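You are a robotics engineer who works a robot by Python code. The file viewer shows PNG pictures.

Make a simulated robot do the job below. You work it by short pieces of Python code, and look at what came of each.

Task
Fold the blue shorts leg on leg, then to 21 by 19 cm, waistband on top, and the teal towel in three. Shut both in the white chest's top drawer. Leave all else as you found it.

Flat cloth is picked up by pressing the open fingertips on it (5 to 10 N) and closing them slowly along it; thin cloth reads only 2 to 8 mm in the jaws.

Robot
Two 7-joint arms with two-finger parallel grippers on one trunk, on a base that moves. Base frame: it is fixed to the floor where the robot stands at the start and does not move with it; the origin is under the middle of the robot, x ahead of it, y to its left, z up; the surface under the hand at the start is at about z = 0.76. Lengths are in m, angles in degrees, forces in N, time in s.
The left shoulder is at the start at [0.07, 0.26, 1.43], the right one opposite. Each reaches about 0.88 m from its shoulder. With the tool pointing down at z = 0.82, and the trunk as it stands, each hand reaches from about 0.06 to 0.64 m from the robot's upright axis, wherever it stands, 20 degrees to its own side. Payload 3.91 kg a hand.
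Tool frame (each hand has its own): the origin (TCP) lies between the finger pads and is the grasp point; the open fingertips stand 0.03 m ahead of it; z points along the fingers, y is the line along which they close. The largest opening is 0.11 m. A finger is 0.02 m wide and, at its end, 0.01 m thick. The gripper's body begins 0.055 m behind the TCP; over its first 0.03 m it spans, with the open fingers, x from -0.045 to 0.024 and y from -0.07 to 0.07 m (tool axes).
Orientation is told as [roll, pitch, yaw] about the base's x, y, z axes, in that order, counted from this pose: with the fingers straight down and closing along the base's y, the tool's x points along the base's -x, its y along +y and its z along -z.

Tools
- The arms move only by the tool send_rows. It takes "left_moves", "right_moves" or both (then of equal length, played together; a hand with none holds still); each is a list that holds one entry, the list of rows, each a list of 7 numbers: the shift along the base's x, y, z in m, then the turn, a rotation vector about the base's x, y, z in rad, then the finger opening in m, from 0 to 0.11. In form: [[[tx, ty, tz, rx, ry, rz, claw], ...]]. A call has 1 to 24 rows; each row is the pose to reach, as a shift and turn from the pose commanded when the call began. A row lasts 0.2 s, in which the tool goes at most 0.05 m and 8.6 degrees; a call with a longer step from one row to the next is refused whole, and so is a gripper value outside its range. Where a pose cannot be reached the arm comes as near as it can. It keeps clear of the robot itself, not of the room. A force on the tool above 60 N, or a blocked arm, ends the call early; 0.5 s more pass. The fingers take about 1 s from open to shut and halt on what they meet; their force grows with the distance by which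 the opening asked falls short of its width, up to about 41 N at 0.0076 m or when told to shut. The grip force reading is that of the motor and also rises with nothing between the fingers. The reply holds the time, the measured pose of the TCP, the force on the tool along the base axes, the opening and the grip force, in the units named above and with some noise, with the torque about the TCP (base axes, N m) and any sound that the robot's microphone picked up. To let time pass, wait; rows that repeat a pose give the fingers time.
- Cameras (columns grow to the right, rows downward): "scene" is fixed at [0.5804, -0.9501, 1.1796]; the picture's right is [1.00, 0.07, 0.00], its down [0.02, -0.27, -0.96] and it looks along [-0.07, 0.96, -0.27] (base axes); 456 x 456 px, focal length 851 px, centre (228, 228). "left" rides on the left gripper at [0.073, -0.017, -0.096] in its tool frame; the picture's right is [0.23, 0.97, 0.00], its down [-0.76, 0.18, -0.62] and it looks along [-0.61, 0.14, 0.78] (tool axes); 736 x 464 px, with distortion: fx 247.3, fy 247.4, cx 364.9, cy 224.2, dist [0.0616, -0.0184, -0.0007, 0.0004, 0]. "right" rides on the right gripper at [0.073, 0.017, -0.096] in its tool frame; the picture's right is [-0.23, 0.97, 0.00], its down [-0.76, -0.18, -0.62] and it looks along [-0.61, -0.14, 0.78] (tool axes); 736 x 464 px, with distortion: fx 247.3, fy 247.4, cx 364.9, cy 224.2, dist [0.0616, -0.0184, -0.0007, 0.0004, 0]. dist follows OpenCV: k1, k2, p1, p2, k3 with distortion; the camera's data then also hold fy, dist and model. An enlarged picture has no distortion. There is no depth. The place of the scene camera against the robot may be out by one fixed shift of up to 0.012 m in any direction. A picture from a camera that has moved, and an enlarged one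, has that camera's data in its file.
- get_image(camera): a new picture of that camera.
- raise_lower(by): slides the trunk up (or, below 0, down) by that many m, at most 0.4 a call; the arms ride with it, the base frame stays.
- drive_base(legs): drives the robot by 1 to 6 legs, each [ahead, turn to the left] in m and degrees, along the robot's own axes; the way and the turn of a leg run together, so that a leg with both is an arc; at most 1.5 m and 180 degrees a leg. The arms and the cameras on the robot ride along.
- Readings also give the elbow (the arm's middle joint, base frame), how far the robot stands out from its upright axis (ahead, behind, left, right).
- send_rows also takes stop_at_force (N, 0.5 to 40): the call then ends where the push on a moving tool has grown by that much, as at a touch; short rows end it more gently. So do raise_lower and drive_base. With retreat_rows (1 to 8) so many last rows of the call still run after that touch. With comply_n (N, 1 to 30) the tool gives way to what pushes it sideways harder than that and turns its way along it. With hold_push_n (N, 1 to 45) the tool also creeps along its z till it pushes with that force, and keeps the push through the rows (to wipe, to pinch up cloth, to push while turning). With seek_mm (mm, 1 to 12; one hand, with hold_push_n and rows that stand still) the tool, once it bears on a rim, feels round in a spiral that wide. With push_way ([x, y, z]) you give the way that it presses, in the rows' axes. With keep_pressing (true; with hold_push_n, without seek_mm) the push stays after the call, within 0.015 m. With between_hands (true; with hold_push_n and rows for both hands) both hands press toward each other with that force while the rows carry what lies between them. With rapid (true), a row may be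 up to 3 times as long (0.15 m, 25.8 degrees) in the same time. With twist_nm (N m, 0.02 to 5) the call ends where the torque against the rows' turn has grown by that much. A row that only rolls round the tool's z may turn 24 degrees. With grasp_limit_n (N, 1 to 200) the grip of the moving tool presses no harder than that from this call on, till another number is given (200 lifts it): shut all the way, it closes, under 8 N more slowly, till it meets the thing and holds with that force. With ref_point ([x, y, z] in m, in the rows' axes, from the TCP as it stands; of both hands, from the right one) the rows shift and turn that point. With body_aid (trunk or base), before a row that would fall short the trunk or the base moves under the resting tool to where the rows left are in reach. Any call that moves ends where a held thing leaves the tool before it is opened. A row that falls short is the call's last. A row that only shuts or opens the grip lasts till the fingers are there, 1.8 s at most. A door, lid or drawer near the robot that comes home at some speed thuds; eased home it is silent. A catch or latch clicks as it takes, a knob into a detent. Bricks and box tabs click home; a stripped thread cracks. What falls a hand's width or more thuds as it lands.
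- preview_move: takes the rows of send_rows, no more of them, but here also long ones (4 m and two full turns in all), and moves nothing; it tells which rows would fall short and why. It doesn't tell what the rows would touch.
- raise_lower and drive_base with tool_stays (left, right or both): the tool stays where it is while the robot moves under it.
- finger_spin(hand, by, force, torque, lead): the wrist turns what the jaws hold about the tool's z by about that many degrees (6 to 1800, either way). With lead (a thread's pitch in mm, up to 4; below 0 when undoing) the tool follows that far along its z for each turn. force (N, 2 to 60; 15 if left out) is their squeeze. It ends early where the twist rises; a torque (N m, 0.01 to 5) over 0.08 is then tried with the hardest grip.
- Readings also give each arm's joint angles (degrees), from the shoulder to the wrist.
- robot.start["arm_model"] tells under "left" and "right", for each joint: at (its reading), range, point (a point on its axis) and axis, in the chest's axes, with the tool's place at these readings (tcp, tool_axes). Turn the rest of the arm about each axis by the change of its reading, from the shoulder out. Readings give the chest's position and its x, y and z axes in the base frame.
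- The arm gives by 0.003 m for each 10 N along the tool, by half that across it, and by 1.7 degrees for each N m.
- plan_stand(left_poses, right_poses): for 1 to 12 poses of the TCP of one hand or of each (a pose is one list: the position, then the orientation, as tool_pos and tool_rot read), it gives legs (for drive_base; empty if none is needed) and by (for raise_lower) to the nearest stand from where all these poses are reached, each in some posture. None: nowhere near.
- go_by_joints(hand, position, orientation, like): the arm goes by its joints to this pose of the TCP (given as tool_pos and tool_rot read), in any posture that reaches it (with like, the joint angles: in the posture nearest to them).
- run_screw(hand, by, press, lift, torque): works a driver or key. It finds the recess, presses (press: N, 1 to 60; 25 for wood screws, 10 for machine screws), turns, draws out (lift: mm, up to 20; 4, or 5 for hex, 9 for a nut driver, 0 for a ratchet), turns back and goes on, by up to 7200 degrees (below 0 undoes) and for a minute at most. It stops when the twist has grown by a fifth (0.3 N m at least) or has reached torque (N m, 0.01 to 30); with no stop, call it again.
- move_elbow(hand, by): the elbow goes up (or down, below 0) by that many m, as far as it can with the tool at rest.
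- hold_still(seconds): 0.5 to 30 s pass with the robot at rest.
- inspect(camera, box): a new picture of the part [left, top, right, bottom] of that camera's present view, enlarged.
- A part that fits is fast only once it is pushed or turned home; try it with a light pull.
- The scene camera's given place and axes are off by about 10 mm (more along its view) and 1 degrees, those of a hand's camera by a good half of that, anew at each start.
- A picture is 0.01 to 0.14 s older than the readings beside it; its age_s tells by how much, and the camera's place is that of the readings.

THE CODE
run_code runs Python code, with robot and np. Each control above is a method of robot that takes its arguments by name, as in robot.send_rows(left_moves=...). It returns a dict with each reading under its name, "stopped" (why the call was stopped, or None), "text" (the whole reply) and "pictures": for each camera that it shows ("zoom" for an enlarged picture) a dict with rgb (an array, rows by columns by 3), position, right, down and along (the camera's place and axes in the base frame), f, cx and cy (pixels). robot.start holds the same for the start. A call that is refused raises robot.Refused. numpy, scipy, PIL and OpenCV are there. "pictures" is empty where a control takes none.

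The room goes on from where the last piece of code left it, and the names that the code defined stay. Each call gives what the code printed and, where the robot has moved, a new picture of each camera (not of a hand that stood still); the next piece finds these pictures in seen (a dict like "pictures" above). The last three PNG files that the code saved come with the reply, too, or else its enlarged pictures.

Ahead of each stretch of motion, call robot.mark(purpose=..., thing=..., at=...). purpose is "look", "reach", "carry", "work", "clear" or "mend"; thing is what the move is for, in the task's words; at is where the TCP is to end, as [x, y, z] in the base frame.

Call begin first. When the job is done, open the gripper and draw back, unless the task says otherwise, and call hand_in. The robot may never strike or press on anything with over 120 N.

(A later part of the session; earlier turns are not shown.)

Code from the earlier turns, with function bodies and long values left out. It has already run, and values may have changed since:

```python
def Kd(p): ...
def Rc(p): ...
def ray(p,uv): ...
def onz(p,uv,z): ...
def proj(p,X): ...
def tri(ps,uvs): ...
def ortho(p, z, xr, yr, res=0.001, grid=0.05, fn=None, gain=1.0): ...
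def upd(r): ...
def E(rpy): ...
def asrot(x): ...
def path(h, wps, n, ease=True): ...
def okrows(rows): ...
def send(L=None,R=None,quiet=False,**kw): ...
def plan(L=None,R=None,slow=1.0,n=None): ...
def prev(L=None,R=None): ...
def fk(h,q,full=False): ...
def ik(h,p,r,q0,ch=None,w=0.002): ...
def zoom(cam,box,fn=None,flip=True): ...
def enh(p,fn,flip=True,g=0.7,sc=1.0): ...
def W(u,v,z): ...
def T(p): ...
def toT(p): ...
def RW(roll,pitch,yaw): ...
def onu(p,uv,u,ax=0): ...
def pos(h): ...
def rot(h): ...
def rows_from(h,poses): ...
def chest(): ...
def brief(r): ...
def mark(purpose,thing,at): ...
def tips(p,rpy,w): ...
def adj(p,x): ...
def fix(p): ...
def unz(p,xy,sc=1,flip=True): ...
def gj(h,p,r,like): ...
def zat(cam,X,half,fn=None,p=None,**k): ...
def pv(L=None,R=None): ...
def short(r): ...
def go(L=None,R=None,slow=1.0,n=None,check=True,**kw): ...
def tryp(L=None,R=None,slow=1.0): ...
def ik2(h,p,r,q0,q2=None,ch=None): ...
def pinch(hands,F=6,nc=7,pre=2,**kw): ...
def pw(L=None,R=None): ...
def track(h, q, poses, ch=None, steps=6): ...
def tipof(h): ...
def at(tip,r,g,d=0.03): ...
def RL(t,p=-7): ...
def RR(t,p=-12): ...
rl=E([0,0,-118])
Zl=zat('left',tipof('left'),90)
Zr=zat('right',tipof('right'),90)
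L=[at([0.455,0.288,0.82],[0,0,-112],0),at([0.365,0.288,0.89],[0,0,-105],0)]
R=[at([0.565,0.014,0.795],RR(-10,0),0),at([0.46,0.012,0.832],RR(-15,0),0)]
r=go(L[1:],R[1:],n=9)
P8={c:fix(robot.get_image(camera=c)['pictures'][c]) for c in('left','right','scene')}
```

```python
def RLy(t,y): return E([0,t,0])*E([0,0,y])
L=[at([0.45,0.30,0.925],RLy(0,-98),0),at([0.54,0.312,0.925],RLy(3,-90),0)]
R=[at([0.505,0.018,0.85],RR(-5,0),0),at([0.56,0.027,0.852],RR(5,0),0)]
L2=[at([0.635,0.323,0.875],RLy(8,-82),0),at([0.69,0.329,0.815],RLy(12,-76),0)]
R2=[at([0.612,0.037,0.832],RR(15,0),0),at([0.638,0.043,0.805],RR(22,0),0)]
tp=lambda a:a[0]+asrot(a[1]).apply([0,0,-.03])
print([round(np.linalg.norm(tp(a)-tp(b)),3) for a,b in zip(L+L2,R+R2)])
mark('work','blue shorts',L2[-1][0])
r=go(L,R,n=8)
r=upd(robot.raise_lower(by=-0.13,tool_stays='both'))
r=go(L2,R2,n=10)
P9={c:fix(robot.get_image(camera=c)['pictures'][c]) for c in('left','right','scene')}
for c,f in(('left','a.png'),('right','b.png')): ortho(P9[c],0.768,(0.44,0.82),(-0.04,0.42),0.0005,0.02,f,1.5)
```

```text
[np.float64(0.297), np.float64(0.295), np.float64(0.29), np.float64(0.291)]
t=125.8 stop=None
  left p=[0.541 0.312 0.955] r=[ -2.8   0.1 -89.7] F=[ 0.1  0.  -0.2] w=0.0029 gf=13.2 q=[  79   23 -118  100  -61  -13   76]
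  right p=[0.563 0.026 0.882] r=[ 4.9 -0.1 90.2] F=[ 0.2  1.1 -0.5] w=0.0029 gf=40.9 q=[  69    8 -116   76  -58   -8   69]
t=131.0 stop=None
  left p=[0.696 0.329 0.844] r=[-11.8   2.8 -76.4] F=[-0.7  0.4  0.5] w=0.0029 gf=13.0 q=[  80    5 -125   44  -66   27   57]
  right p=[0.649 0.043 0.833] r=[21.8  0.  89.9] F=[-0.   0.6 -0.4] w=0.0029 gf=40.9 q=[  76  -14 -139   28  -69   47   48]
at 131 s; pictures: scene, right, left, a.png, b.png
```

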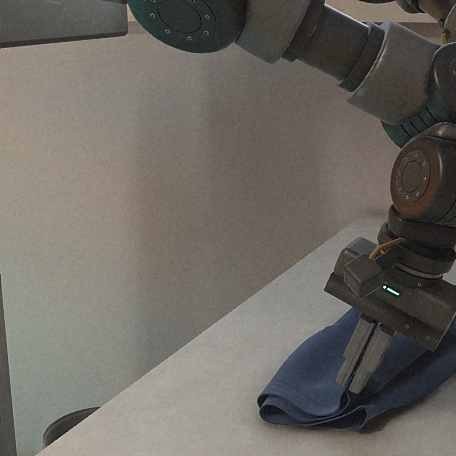

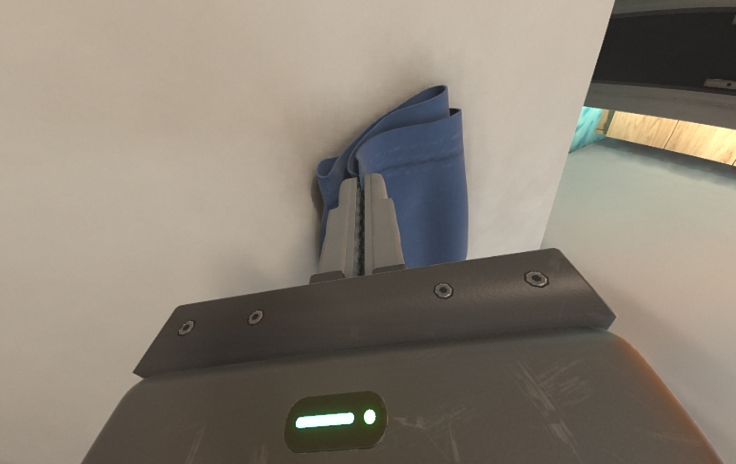

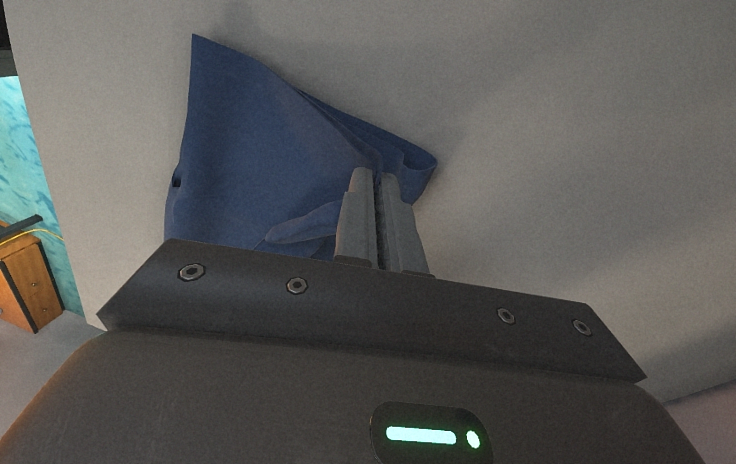

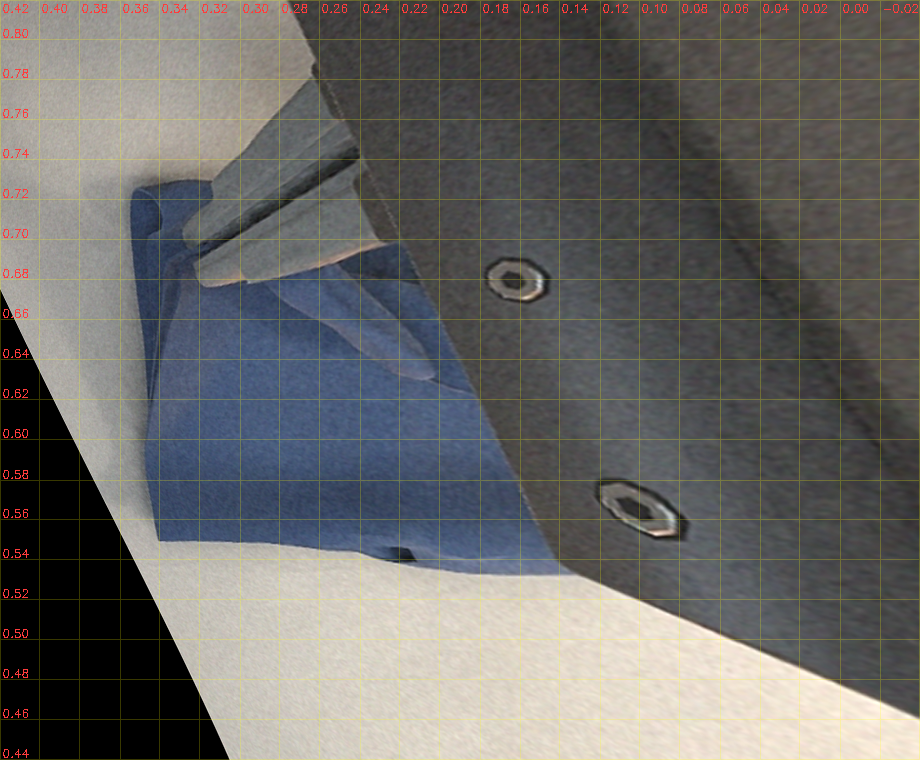

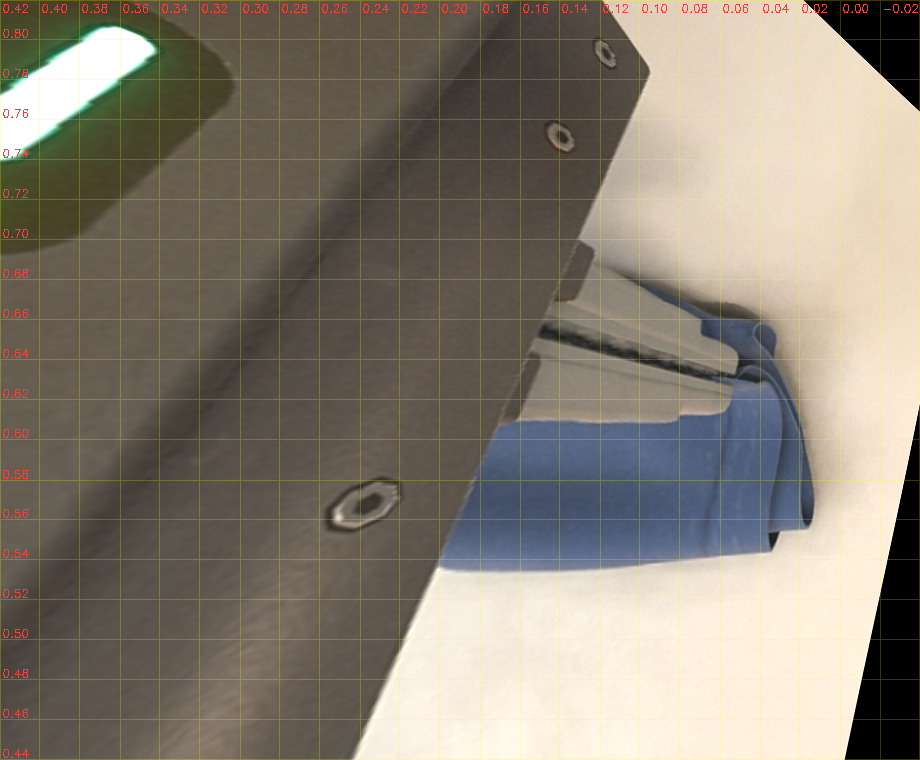

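```python
Zl=zoom('left',[220,90,460,260]);enh(Zl,'a.png',sc=1.5,g=0.6)
Zr=zoom('right',[280,70,520,270]);enh(Zr,'b.png',sc=1.5,g=0.6)
Zs=zoom('scene',[250,270,456,450]);enh(Zs,'c.png',False,sc=2,g=0.6)
```

```text
at 131 s; pictures: a.png, b.png, c.png
```

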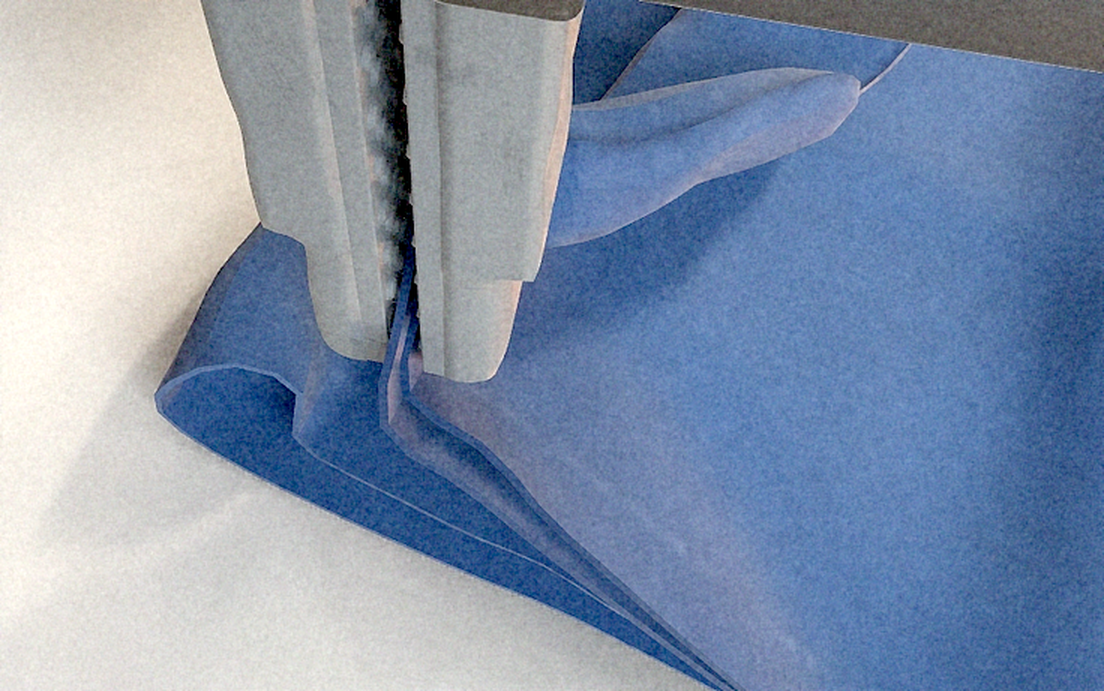

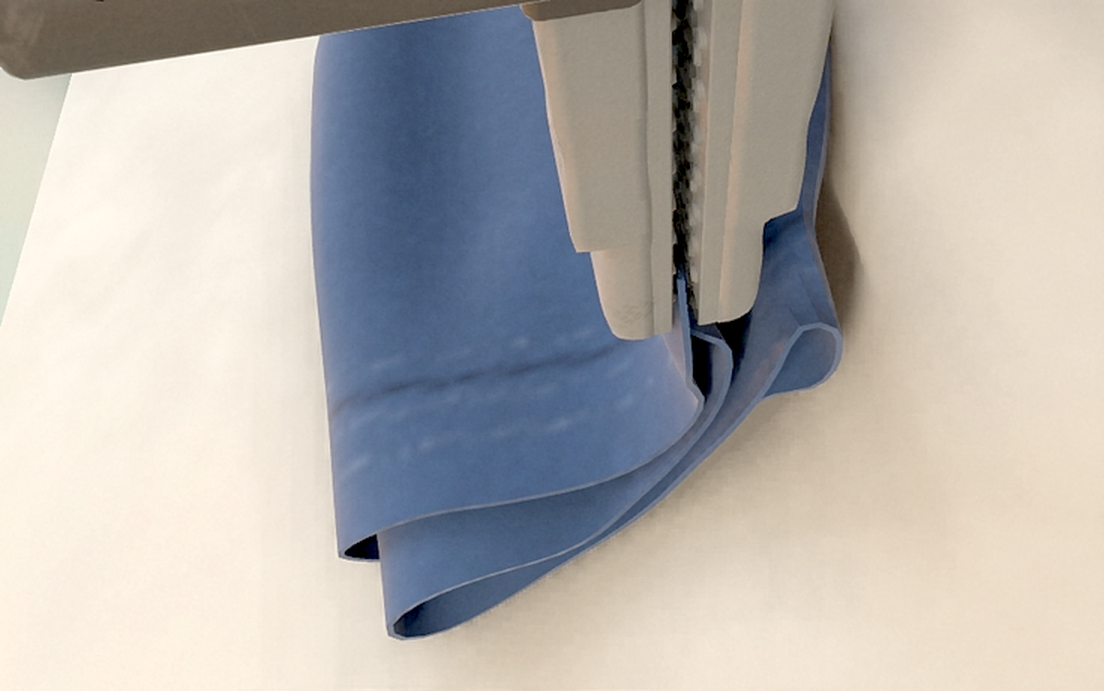

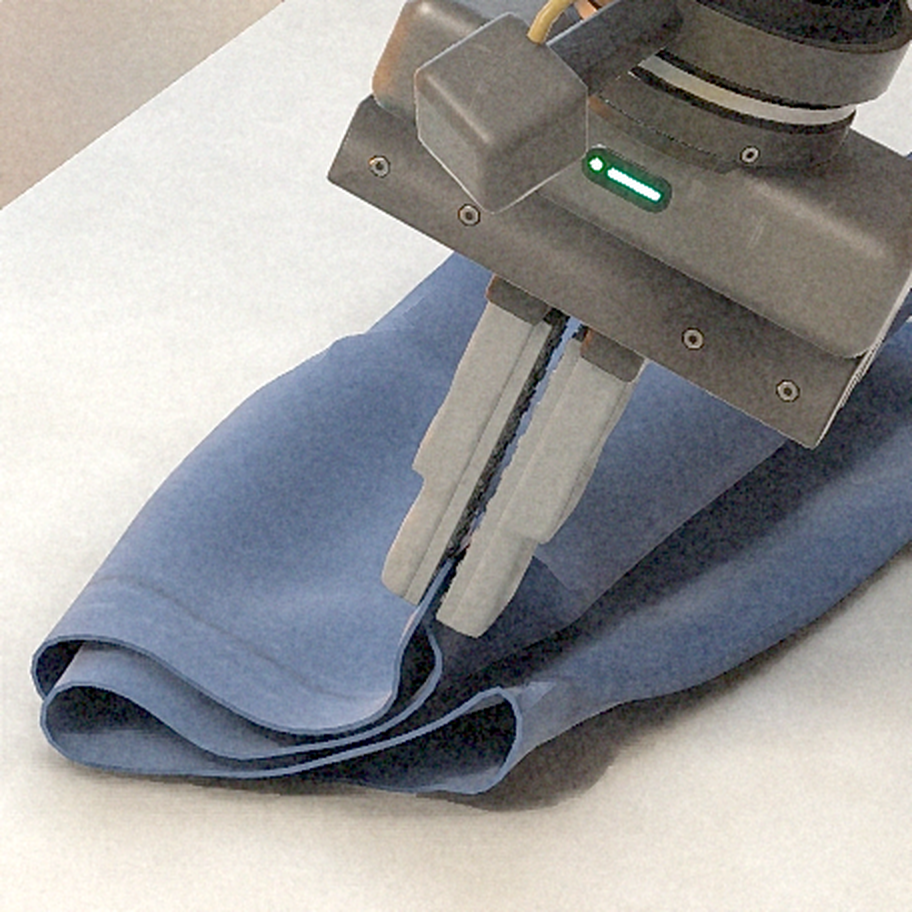

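```python
L=[at([0.706,0.336,0.787],RLy(14,-78),0)];R=[at([0.656,0.041,0.794],RR(17,0),0)]
mark('work','blue shorts',L[-1][0])
r=go(L,R,n=5)
mark('clear','blue shorts',[0.66,0.36,0.93])
r=send([(pos('left'),rot('left'),x) for x in(0.008,0.014,0.016)],[(pos('right'),rot('right'),x) for x in(0.008,0.014,0.016)],quiet=True)
L=[at([0.735,0.343,0.79],RLy(5,-78),0.016),at([0.735,0.35,0.84],RLy(0,-78),0.03),at([0.66,0.36,0.90],RLy(0,-80),0.07)]
R=[at([0.682,0.041,0.796],RR(8,0),0.016),at([0.68,0.03,0.84],RR(0,0),0.03),at([0.60,-0.02,0.90],RR(0,0),0.07)]
r=go(L,R,n=11)
P9={c:fix(robot.get_image(camera=c)['pictures'][c]) for c in('left','right','scene')}
for c,f in(('left','a.png'),('right','b.png')): ortho(P9[c],0.772,(0.44,0.82),(-0.04,0.42),0.0005,0.02,f,1.5)
Zs=zoom('scene',[250,270,456,450]);enh(Zs,'c.png',False,sc=2,g=0.6)
```

```text
t=133.0 stop=None
  left p=[0.712 0.335 0.817] r=[-13.4   2.6 -78. ] F=[-0.6 -0.2  0.5] w=0.0029 gf=13.4 q=[  76   -4 -146   26  -56   48   57]
  right p=[0.665 0.041 0.822] r=[17.  -0.1 90. ] F=[-0.   0.9 -0.4] w=0.0029 gf=41.0 q=[  76  -11 -136   32  -64   40   52]
t=138.2 stop=None
  left p=[0.661 0.36  0.929] r=[ -0.5   0.  -79.9] F=[ 0.3  0.6 -0.1] w=0.0699 gf=0.0 q=[  87   27 -106   85  -73   -1   68]
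  right p=[ 0.6  -0.02  0.93] r=[ 0.1  0.4 90.1] F=[ 0.   0.2 -0.2] w=0.0698 gf=0.1 q=[  90   19 -112  100  -69   -3   80]
at 138 s; pictures: scene, right, left, a.png, b.png, c.png
```

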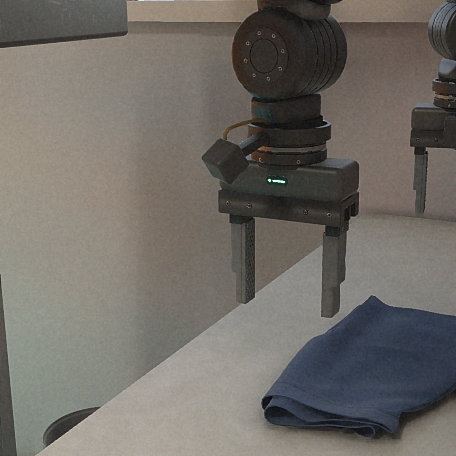

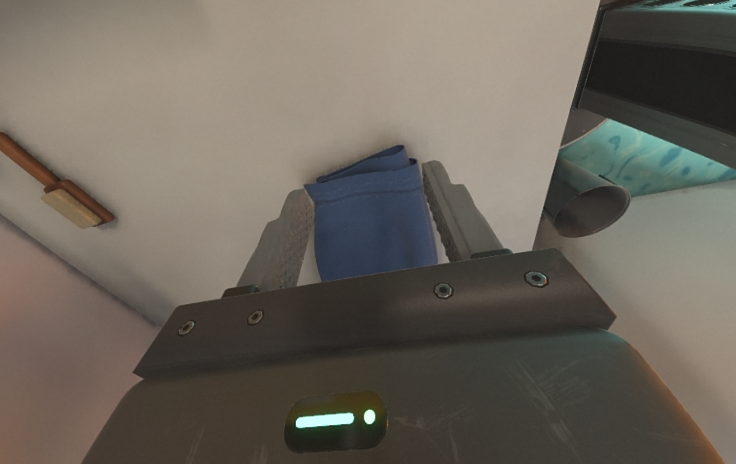

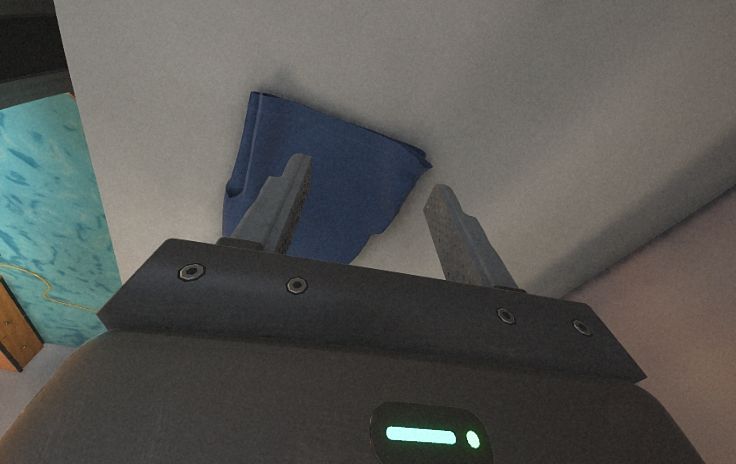

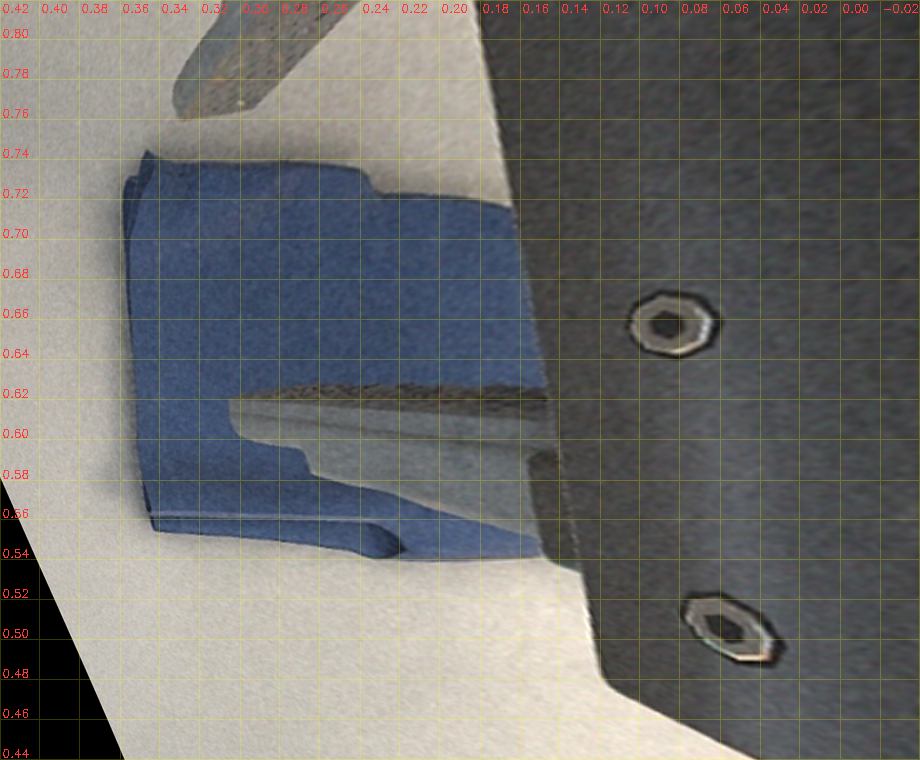

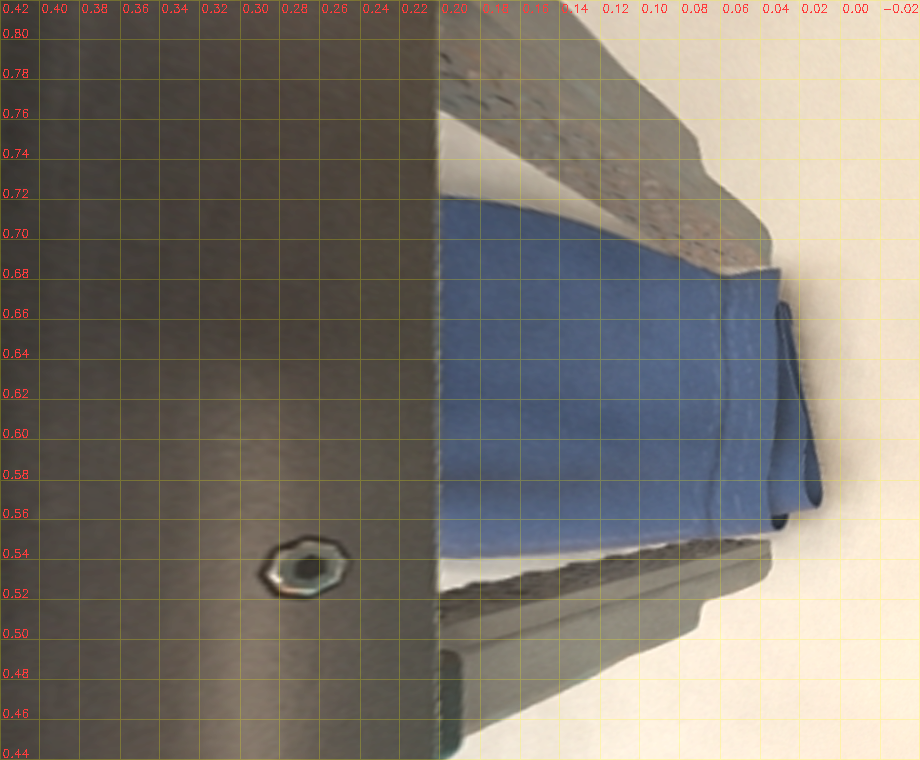

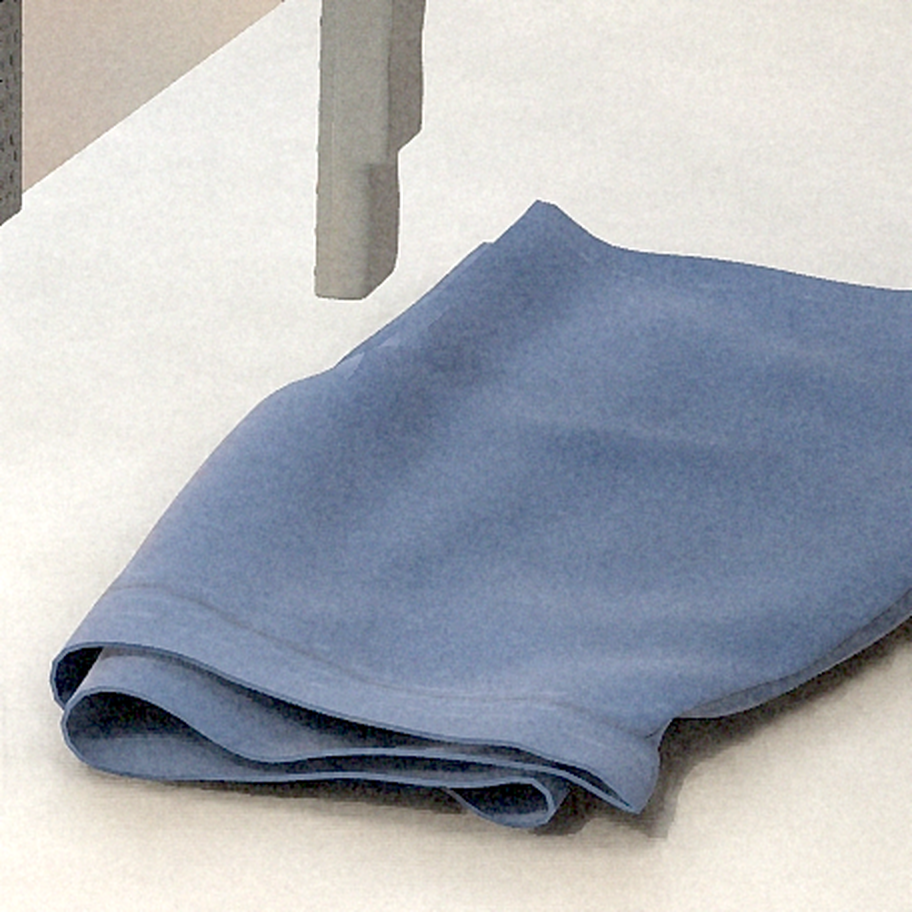

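```python
def RW2(t,y=180): return E([t,0,0])*E([0,0,y])   # t>0: fingers lean to +v
print(RW2(7).apply([0,0,-1]))
R=[at([0.612,0.03,0.84],RW2(3,150),0.066),at([0.615,0.043,0.80],RW2(7,179.9),0.066),at([0.615,0.045,0.777],RW2(7,179.9),0.066)]
mark('reach','blue shorts',R[-1][0])
r=go(None,R,slow=1.2)
Zs=zoom('scene',[250,330,420,456]);enh(Zs,'c.png',False,sc=2,g=0.6)
```

```text
[ 0.     0.122 -0.993]
t=141.6 stop=None
  left p=[0.661 0.36  0.93 ] r=[ -0.5   0.  -79.9] F=[0.3 0.4 0.1] w=0.0699 gf=0.1 q=[  87   27 -107   85  -72    0   68]
  right p=[0.615 0.041 0.807] r=[  -7.    -0.6 -180. ] F=[-0.3  0.3 -0.3] w=0.0668 gf=0.1 q=[  80    8 -125   80  -46   -1  -16]
at 142 s; pictures: scene, right, c.png
```

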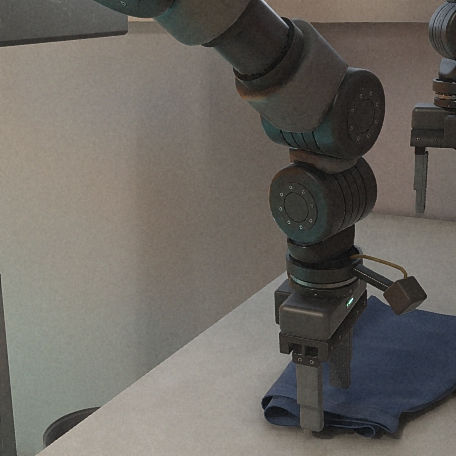

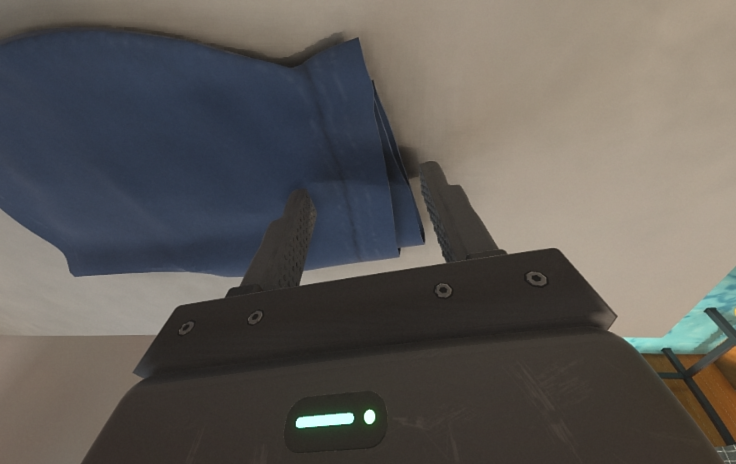

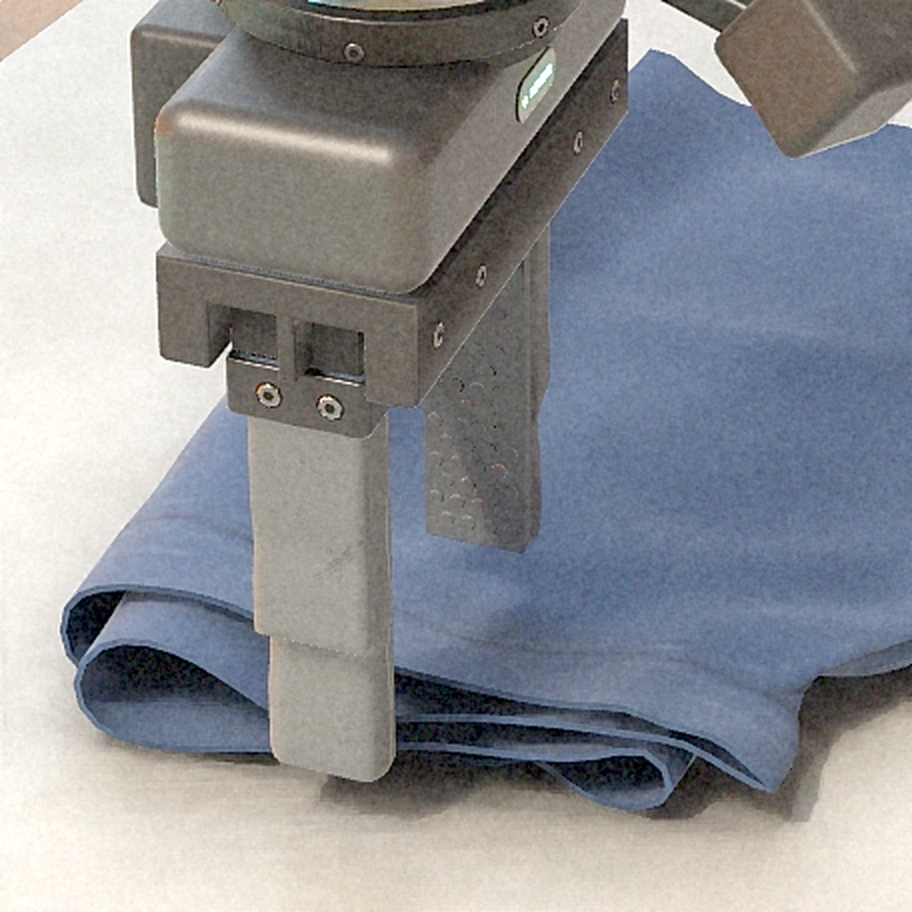

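```python
mark('work','blue shorts',pos('right')-[0,0,0.01])
pinch(['right'],F=7,nc=9,pre=3)
t0=tipof('right');print(t0)
r=go(None,[at(t0+[0,-0.02,0.035],RW2(15,179.9),0)],n=4)
Zs=zoom('scene',[250,330,420,456]);enh(Zs,'c.png',False,sc=2,g=0.6)
Zr=zat('right',tipof('right'),120);enh(Zr,'b.png',sc=1.5,g=0.6)
```

```text
t=145.5 stop=None
  left p=[0.66 0.36 0.93] r=[ -0.4   0.  -79.9] F=[ 0.   0.4 -0.2] w=0.0699 gf=0.1 q=[  87   27 -107   85  -72    0   69]
  right p=[0.615 0.045 0.796] r=[ -7.5  -0.2 179.8] F=[-0.9  1.8  7.8] w=0.007 gf=32.6 q=[  79    8 -125   78  -45   -1  -17]
[0.615 0.049 0.766]
t=146.6 stop=None
  left p=[0.661 0.359 0.93 ] r=[ -0.5   0.  -79.9] F=[ 0.   0.4 -0.1] w=0.0699 gf=0.0 q=[  87   27 -107   85  -72    0   69]
  right p=[0.615 0.02  0.827] r=[ -14.5    0.  -179.9] F=[-0.1  0.5 -0.6] w=0.0067 gf=30.9 q=[  82   17 -123   87  -40   -1  -21]
at 147 s; pictures: scene, right, c.png, b.png
```

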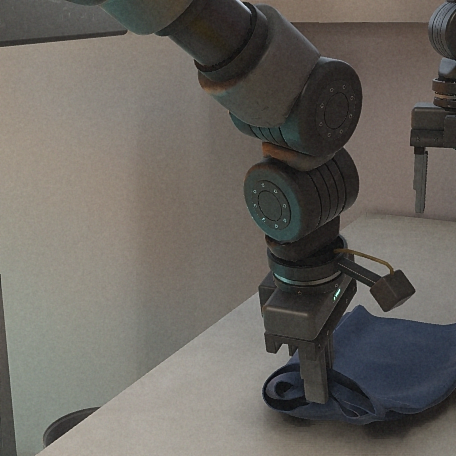

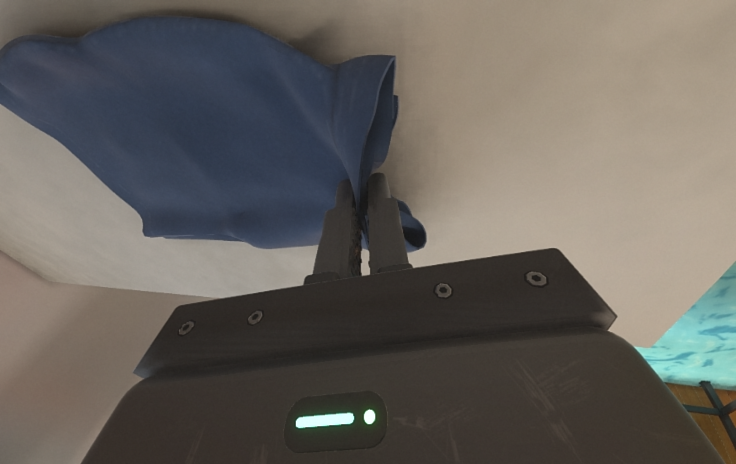

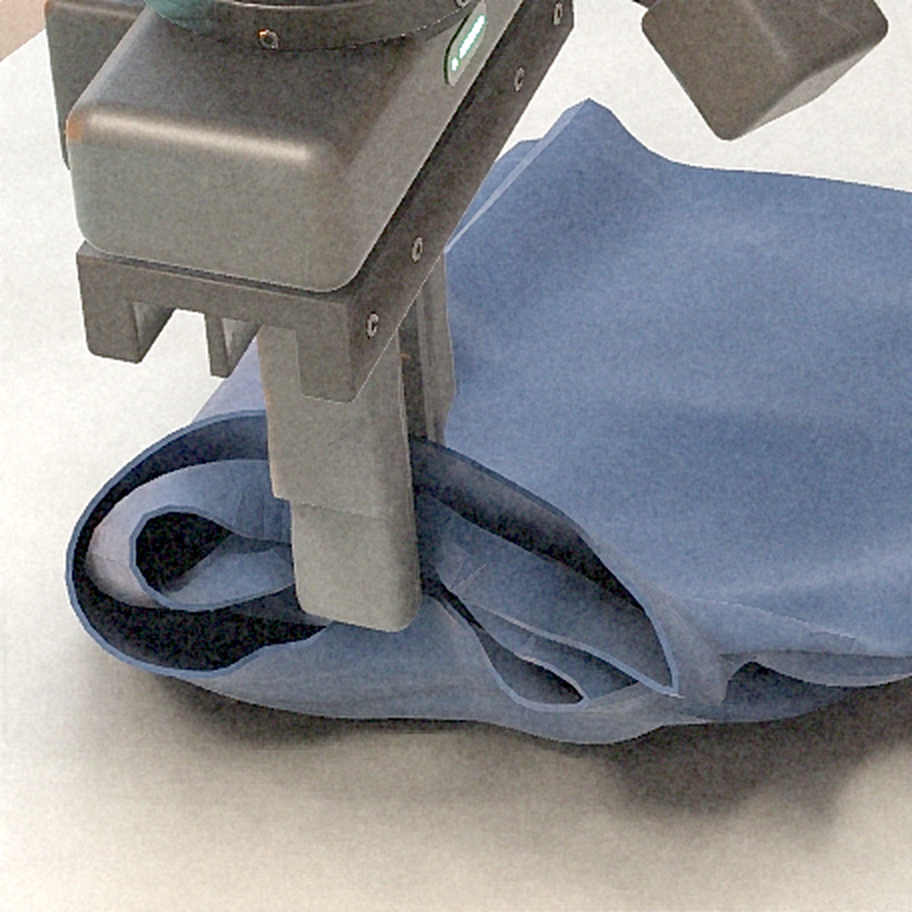

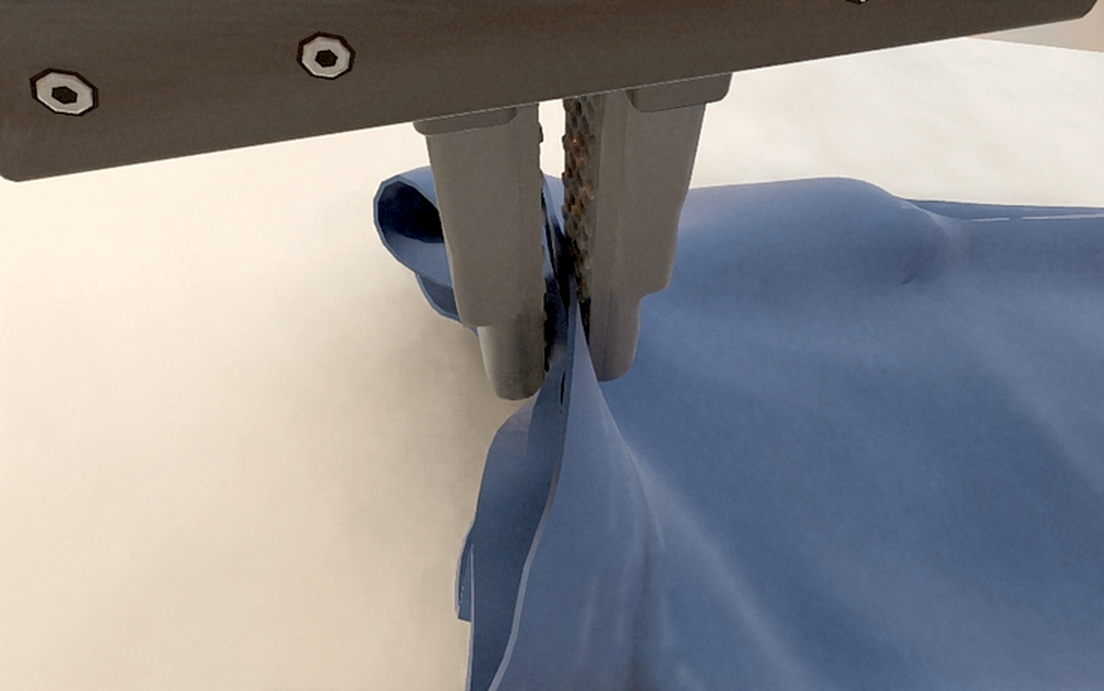

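```python
R=[at([0.613,-0.085,0.805],RW2(20,179.9),0),at([0.612,-0.075,0.85],RW2(12,179.9),0),at([0.612,-0.03,0.885],RW2(3,179.9),0)]
L=[at([0.64,0.32,0.90],RLy(0,-88),0.09)]
mark('work','blue shorts',R[-1][0])
r=go(L,R,n=13)
P9={c:fix(robot.get_image(camera=c)['pictures'][c]) for c in('left','right','scene')}
ortho(P9['left'],0.772,(0.44,0.82),(-0.14,0.32),0.0005,0.02,'a.png',1.5);
```

```text
t=150.4 stop=None
  left p=[0.64  0.321 0.929] r=[  0.3   0.3 -88. ] F=[0.3 0.1 0. ] w=0.0894 gf=0.0 q=[  87   24 -107   91  -72   -3   69]
  right p=[ 0.612 -0.032  0.914] r=[ -3.   -0.3 179.9] F=[ 0.2 -0.  -0.6] w=0.0066 gf=30.7 q=[  94   19 -122   98  -56    0  -12]
at 150 s; pictures: scene, right, left, a.png
```

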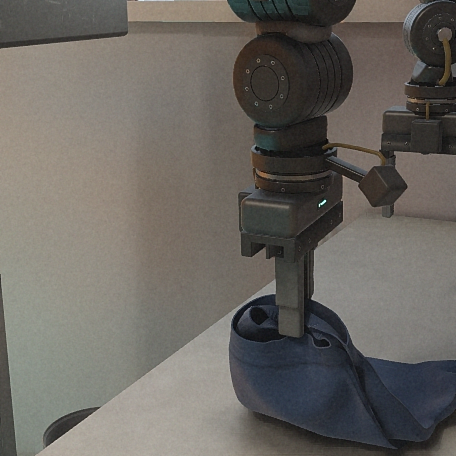

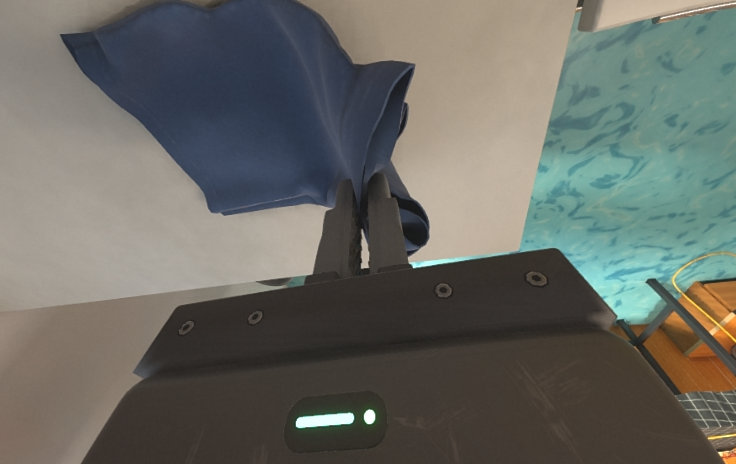

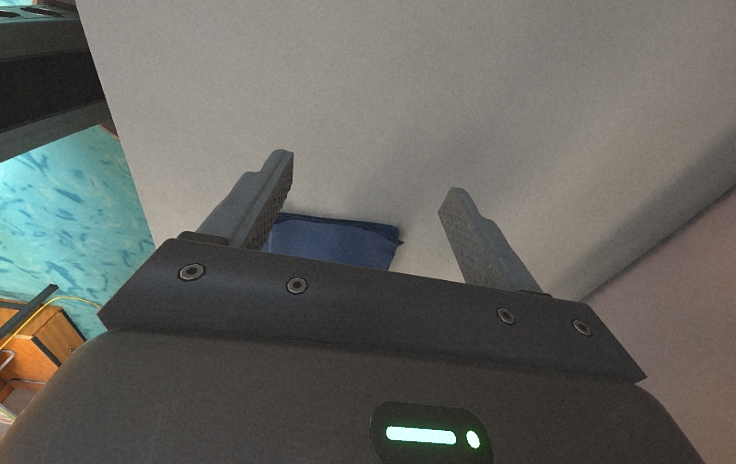

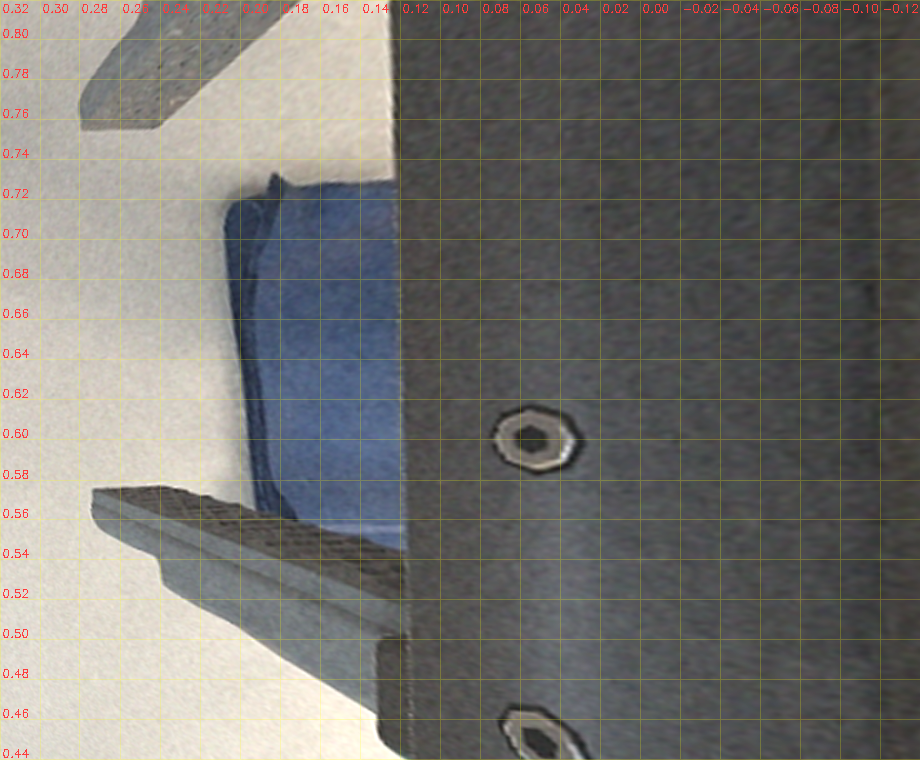

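```python
R=[at([0.608,0.03,0.885],RW2(-12,181),0),at([0.604,0.085,0.85],RW2(-27,183),0),at([0.602,0.113,0.812],RW2(-36,185),0)]
L=[at([0.64,0.40,0.93],E([0,-22,-92]),0.10)]
mark('work','blue shorts',R[-1][0])
r=go(L,R,n=12)
P9={c:fix(robot.get_image(camera=c)['pictures'][c]) for c in('left','right','scene')}
ortho(P9['right'],0.778,(0.44,0.82),(-0.10,0.32),0.0005,0.02,'a.png',1.5);
ortho(P9['left'],0.778,(0.44,0.82),(-0.10,0.32),0.0005,0.02,'b.png',1.5);
Zs=zoom('scene',[220,300,456,456]);enh(Zs,'c.png',False,sc=2,g=0.6)
```

```text
Traceback (most recent call last):
  File "code72", line 5, in <module>
    r=go(L,R,n=12)
  File "code24", line 14, in go
    if 'every row' not in t: raise RuntimeError(t)
                             ^^^^^^^^^^^^^^^^^^^^^
RuntimeError: right hand would fall short: row 9, 10, 11, 12 (row 9: joint 2, 5 at its end (1 is at the shoulder); short by 0.003 m and 1.0 degrees; no clear posture reaches the last pose from here; it does with the tool turned by [8.0, -11.0, 6.0] degrees about the base axes; with body_aid the robot looks for a place from which the rows are in reach)
at 150 s; pictures: scene
```

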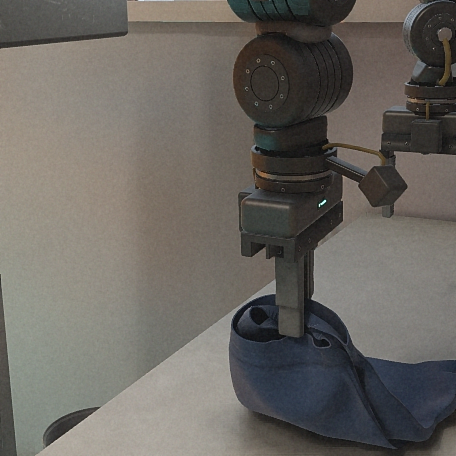

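```python
for t,pp in[(-28,-6),(-24,-6),(-20,-5),(-16,-5)]:
    f=lambda k,y:E([0,pp*k,0])*RW2(t*k,y)
    R=[at([0.608,0.03,0.885],f(0.35,181),0),at([0.604,0.085,0.85],f(0.75,183),0),at([0.602,0.113,0.812],f(1,185),0)]
    if tryp(L,R+[at([0.602,0.125,0.795],f(1,185),0)]): break
print(t,pp)
r=go(L,R,n=12)
P9={c:fix(robot.get_image(camera=c)['pictures'][c]) for c in('left','right','scene')}
ortho(P9['right'],0.778,(0.44,0.82),(-0.10,0.32),0.0005,0.02,'a.png',1.5);
ortho(P9['left'],0.778,(0.44,0.82),(-0.10,0.32),0.0005,0.02,'b.png',1.5);
Zs=zoom('scene',[220,300,456,456]);enh(Zs,'c.png',False,sc=2,g=0.6)
```

```text
6 right hand would fall short: row 5, 6 (row 5: joint 2, 5 at its end (1 is at the shoulder); short by 0.01 m and 2.0 degrees; no clear posture reaches the last pose from here; it does with the tool turned by [14.0, -4.0, 1.0] degrees about the base axes; with body_aid the robot looks for a place from which the rows are in reach)
6 right hand would fall short: row 6 (row 6: joint 2, 5 at its end (1 is at the shoulder); short by 0.014 m and 0.0 degrees; the last pose is in reach with the trunk moved by -0.1 m; with body_aid the robot looks for a place from which the rows are in reach)
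6 every row is in reach
-20 -5
t=153.3 stop=None
  left p=[0.641 0.412 0.958] r=[  0.  -21.9 -92.1] F=[-0.6  0.4 -0.5] w=0.0984 gf=0.1 q=[  86   46 -101   92  -61   12   44]
  right p=[0.599 0.124 0.841] r=[  20.5    3.5 -175.2] F=[0.4 0.1 0.3] w=0.0065 gf=30.0 q=[  82  -23 -133   60  -71    7   -7]
at 153 s; pictures: scene, right, left, a.png, b.png, c.png
```

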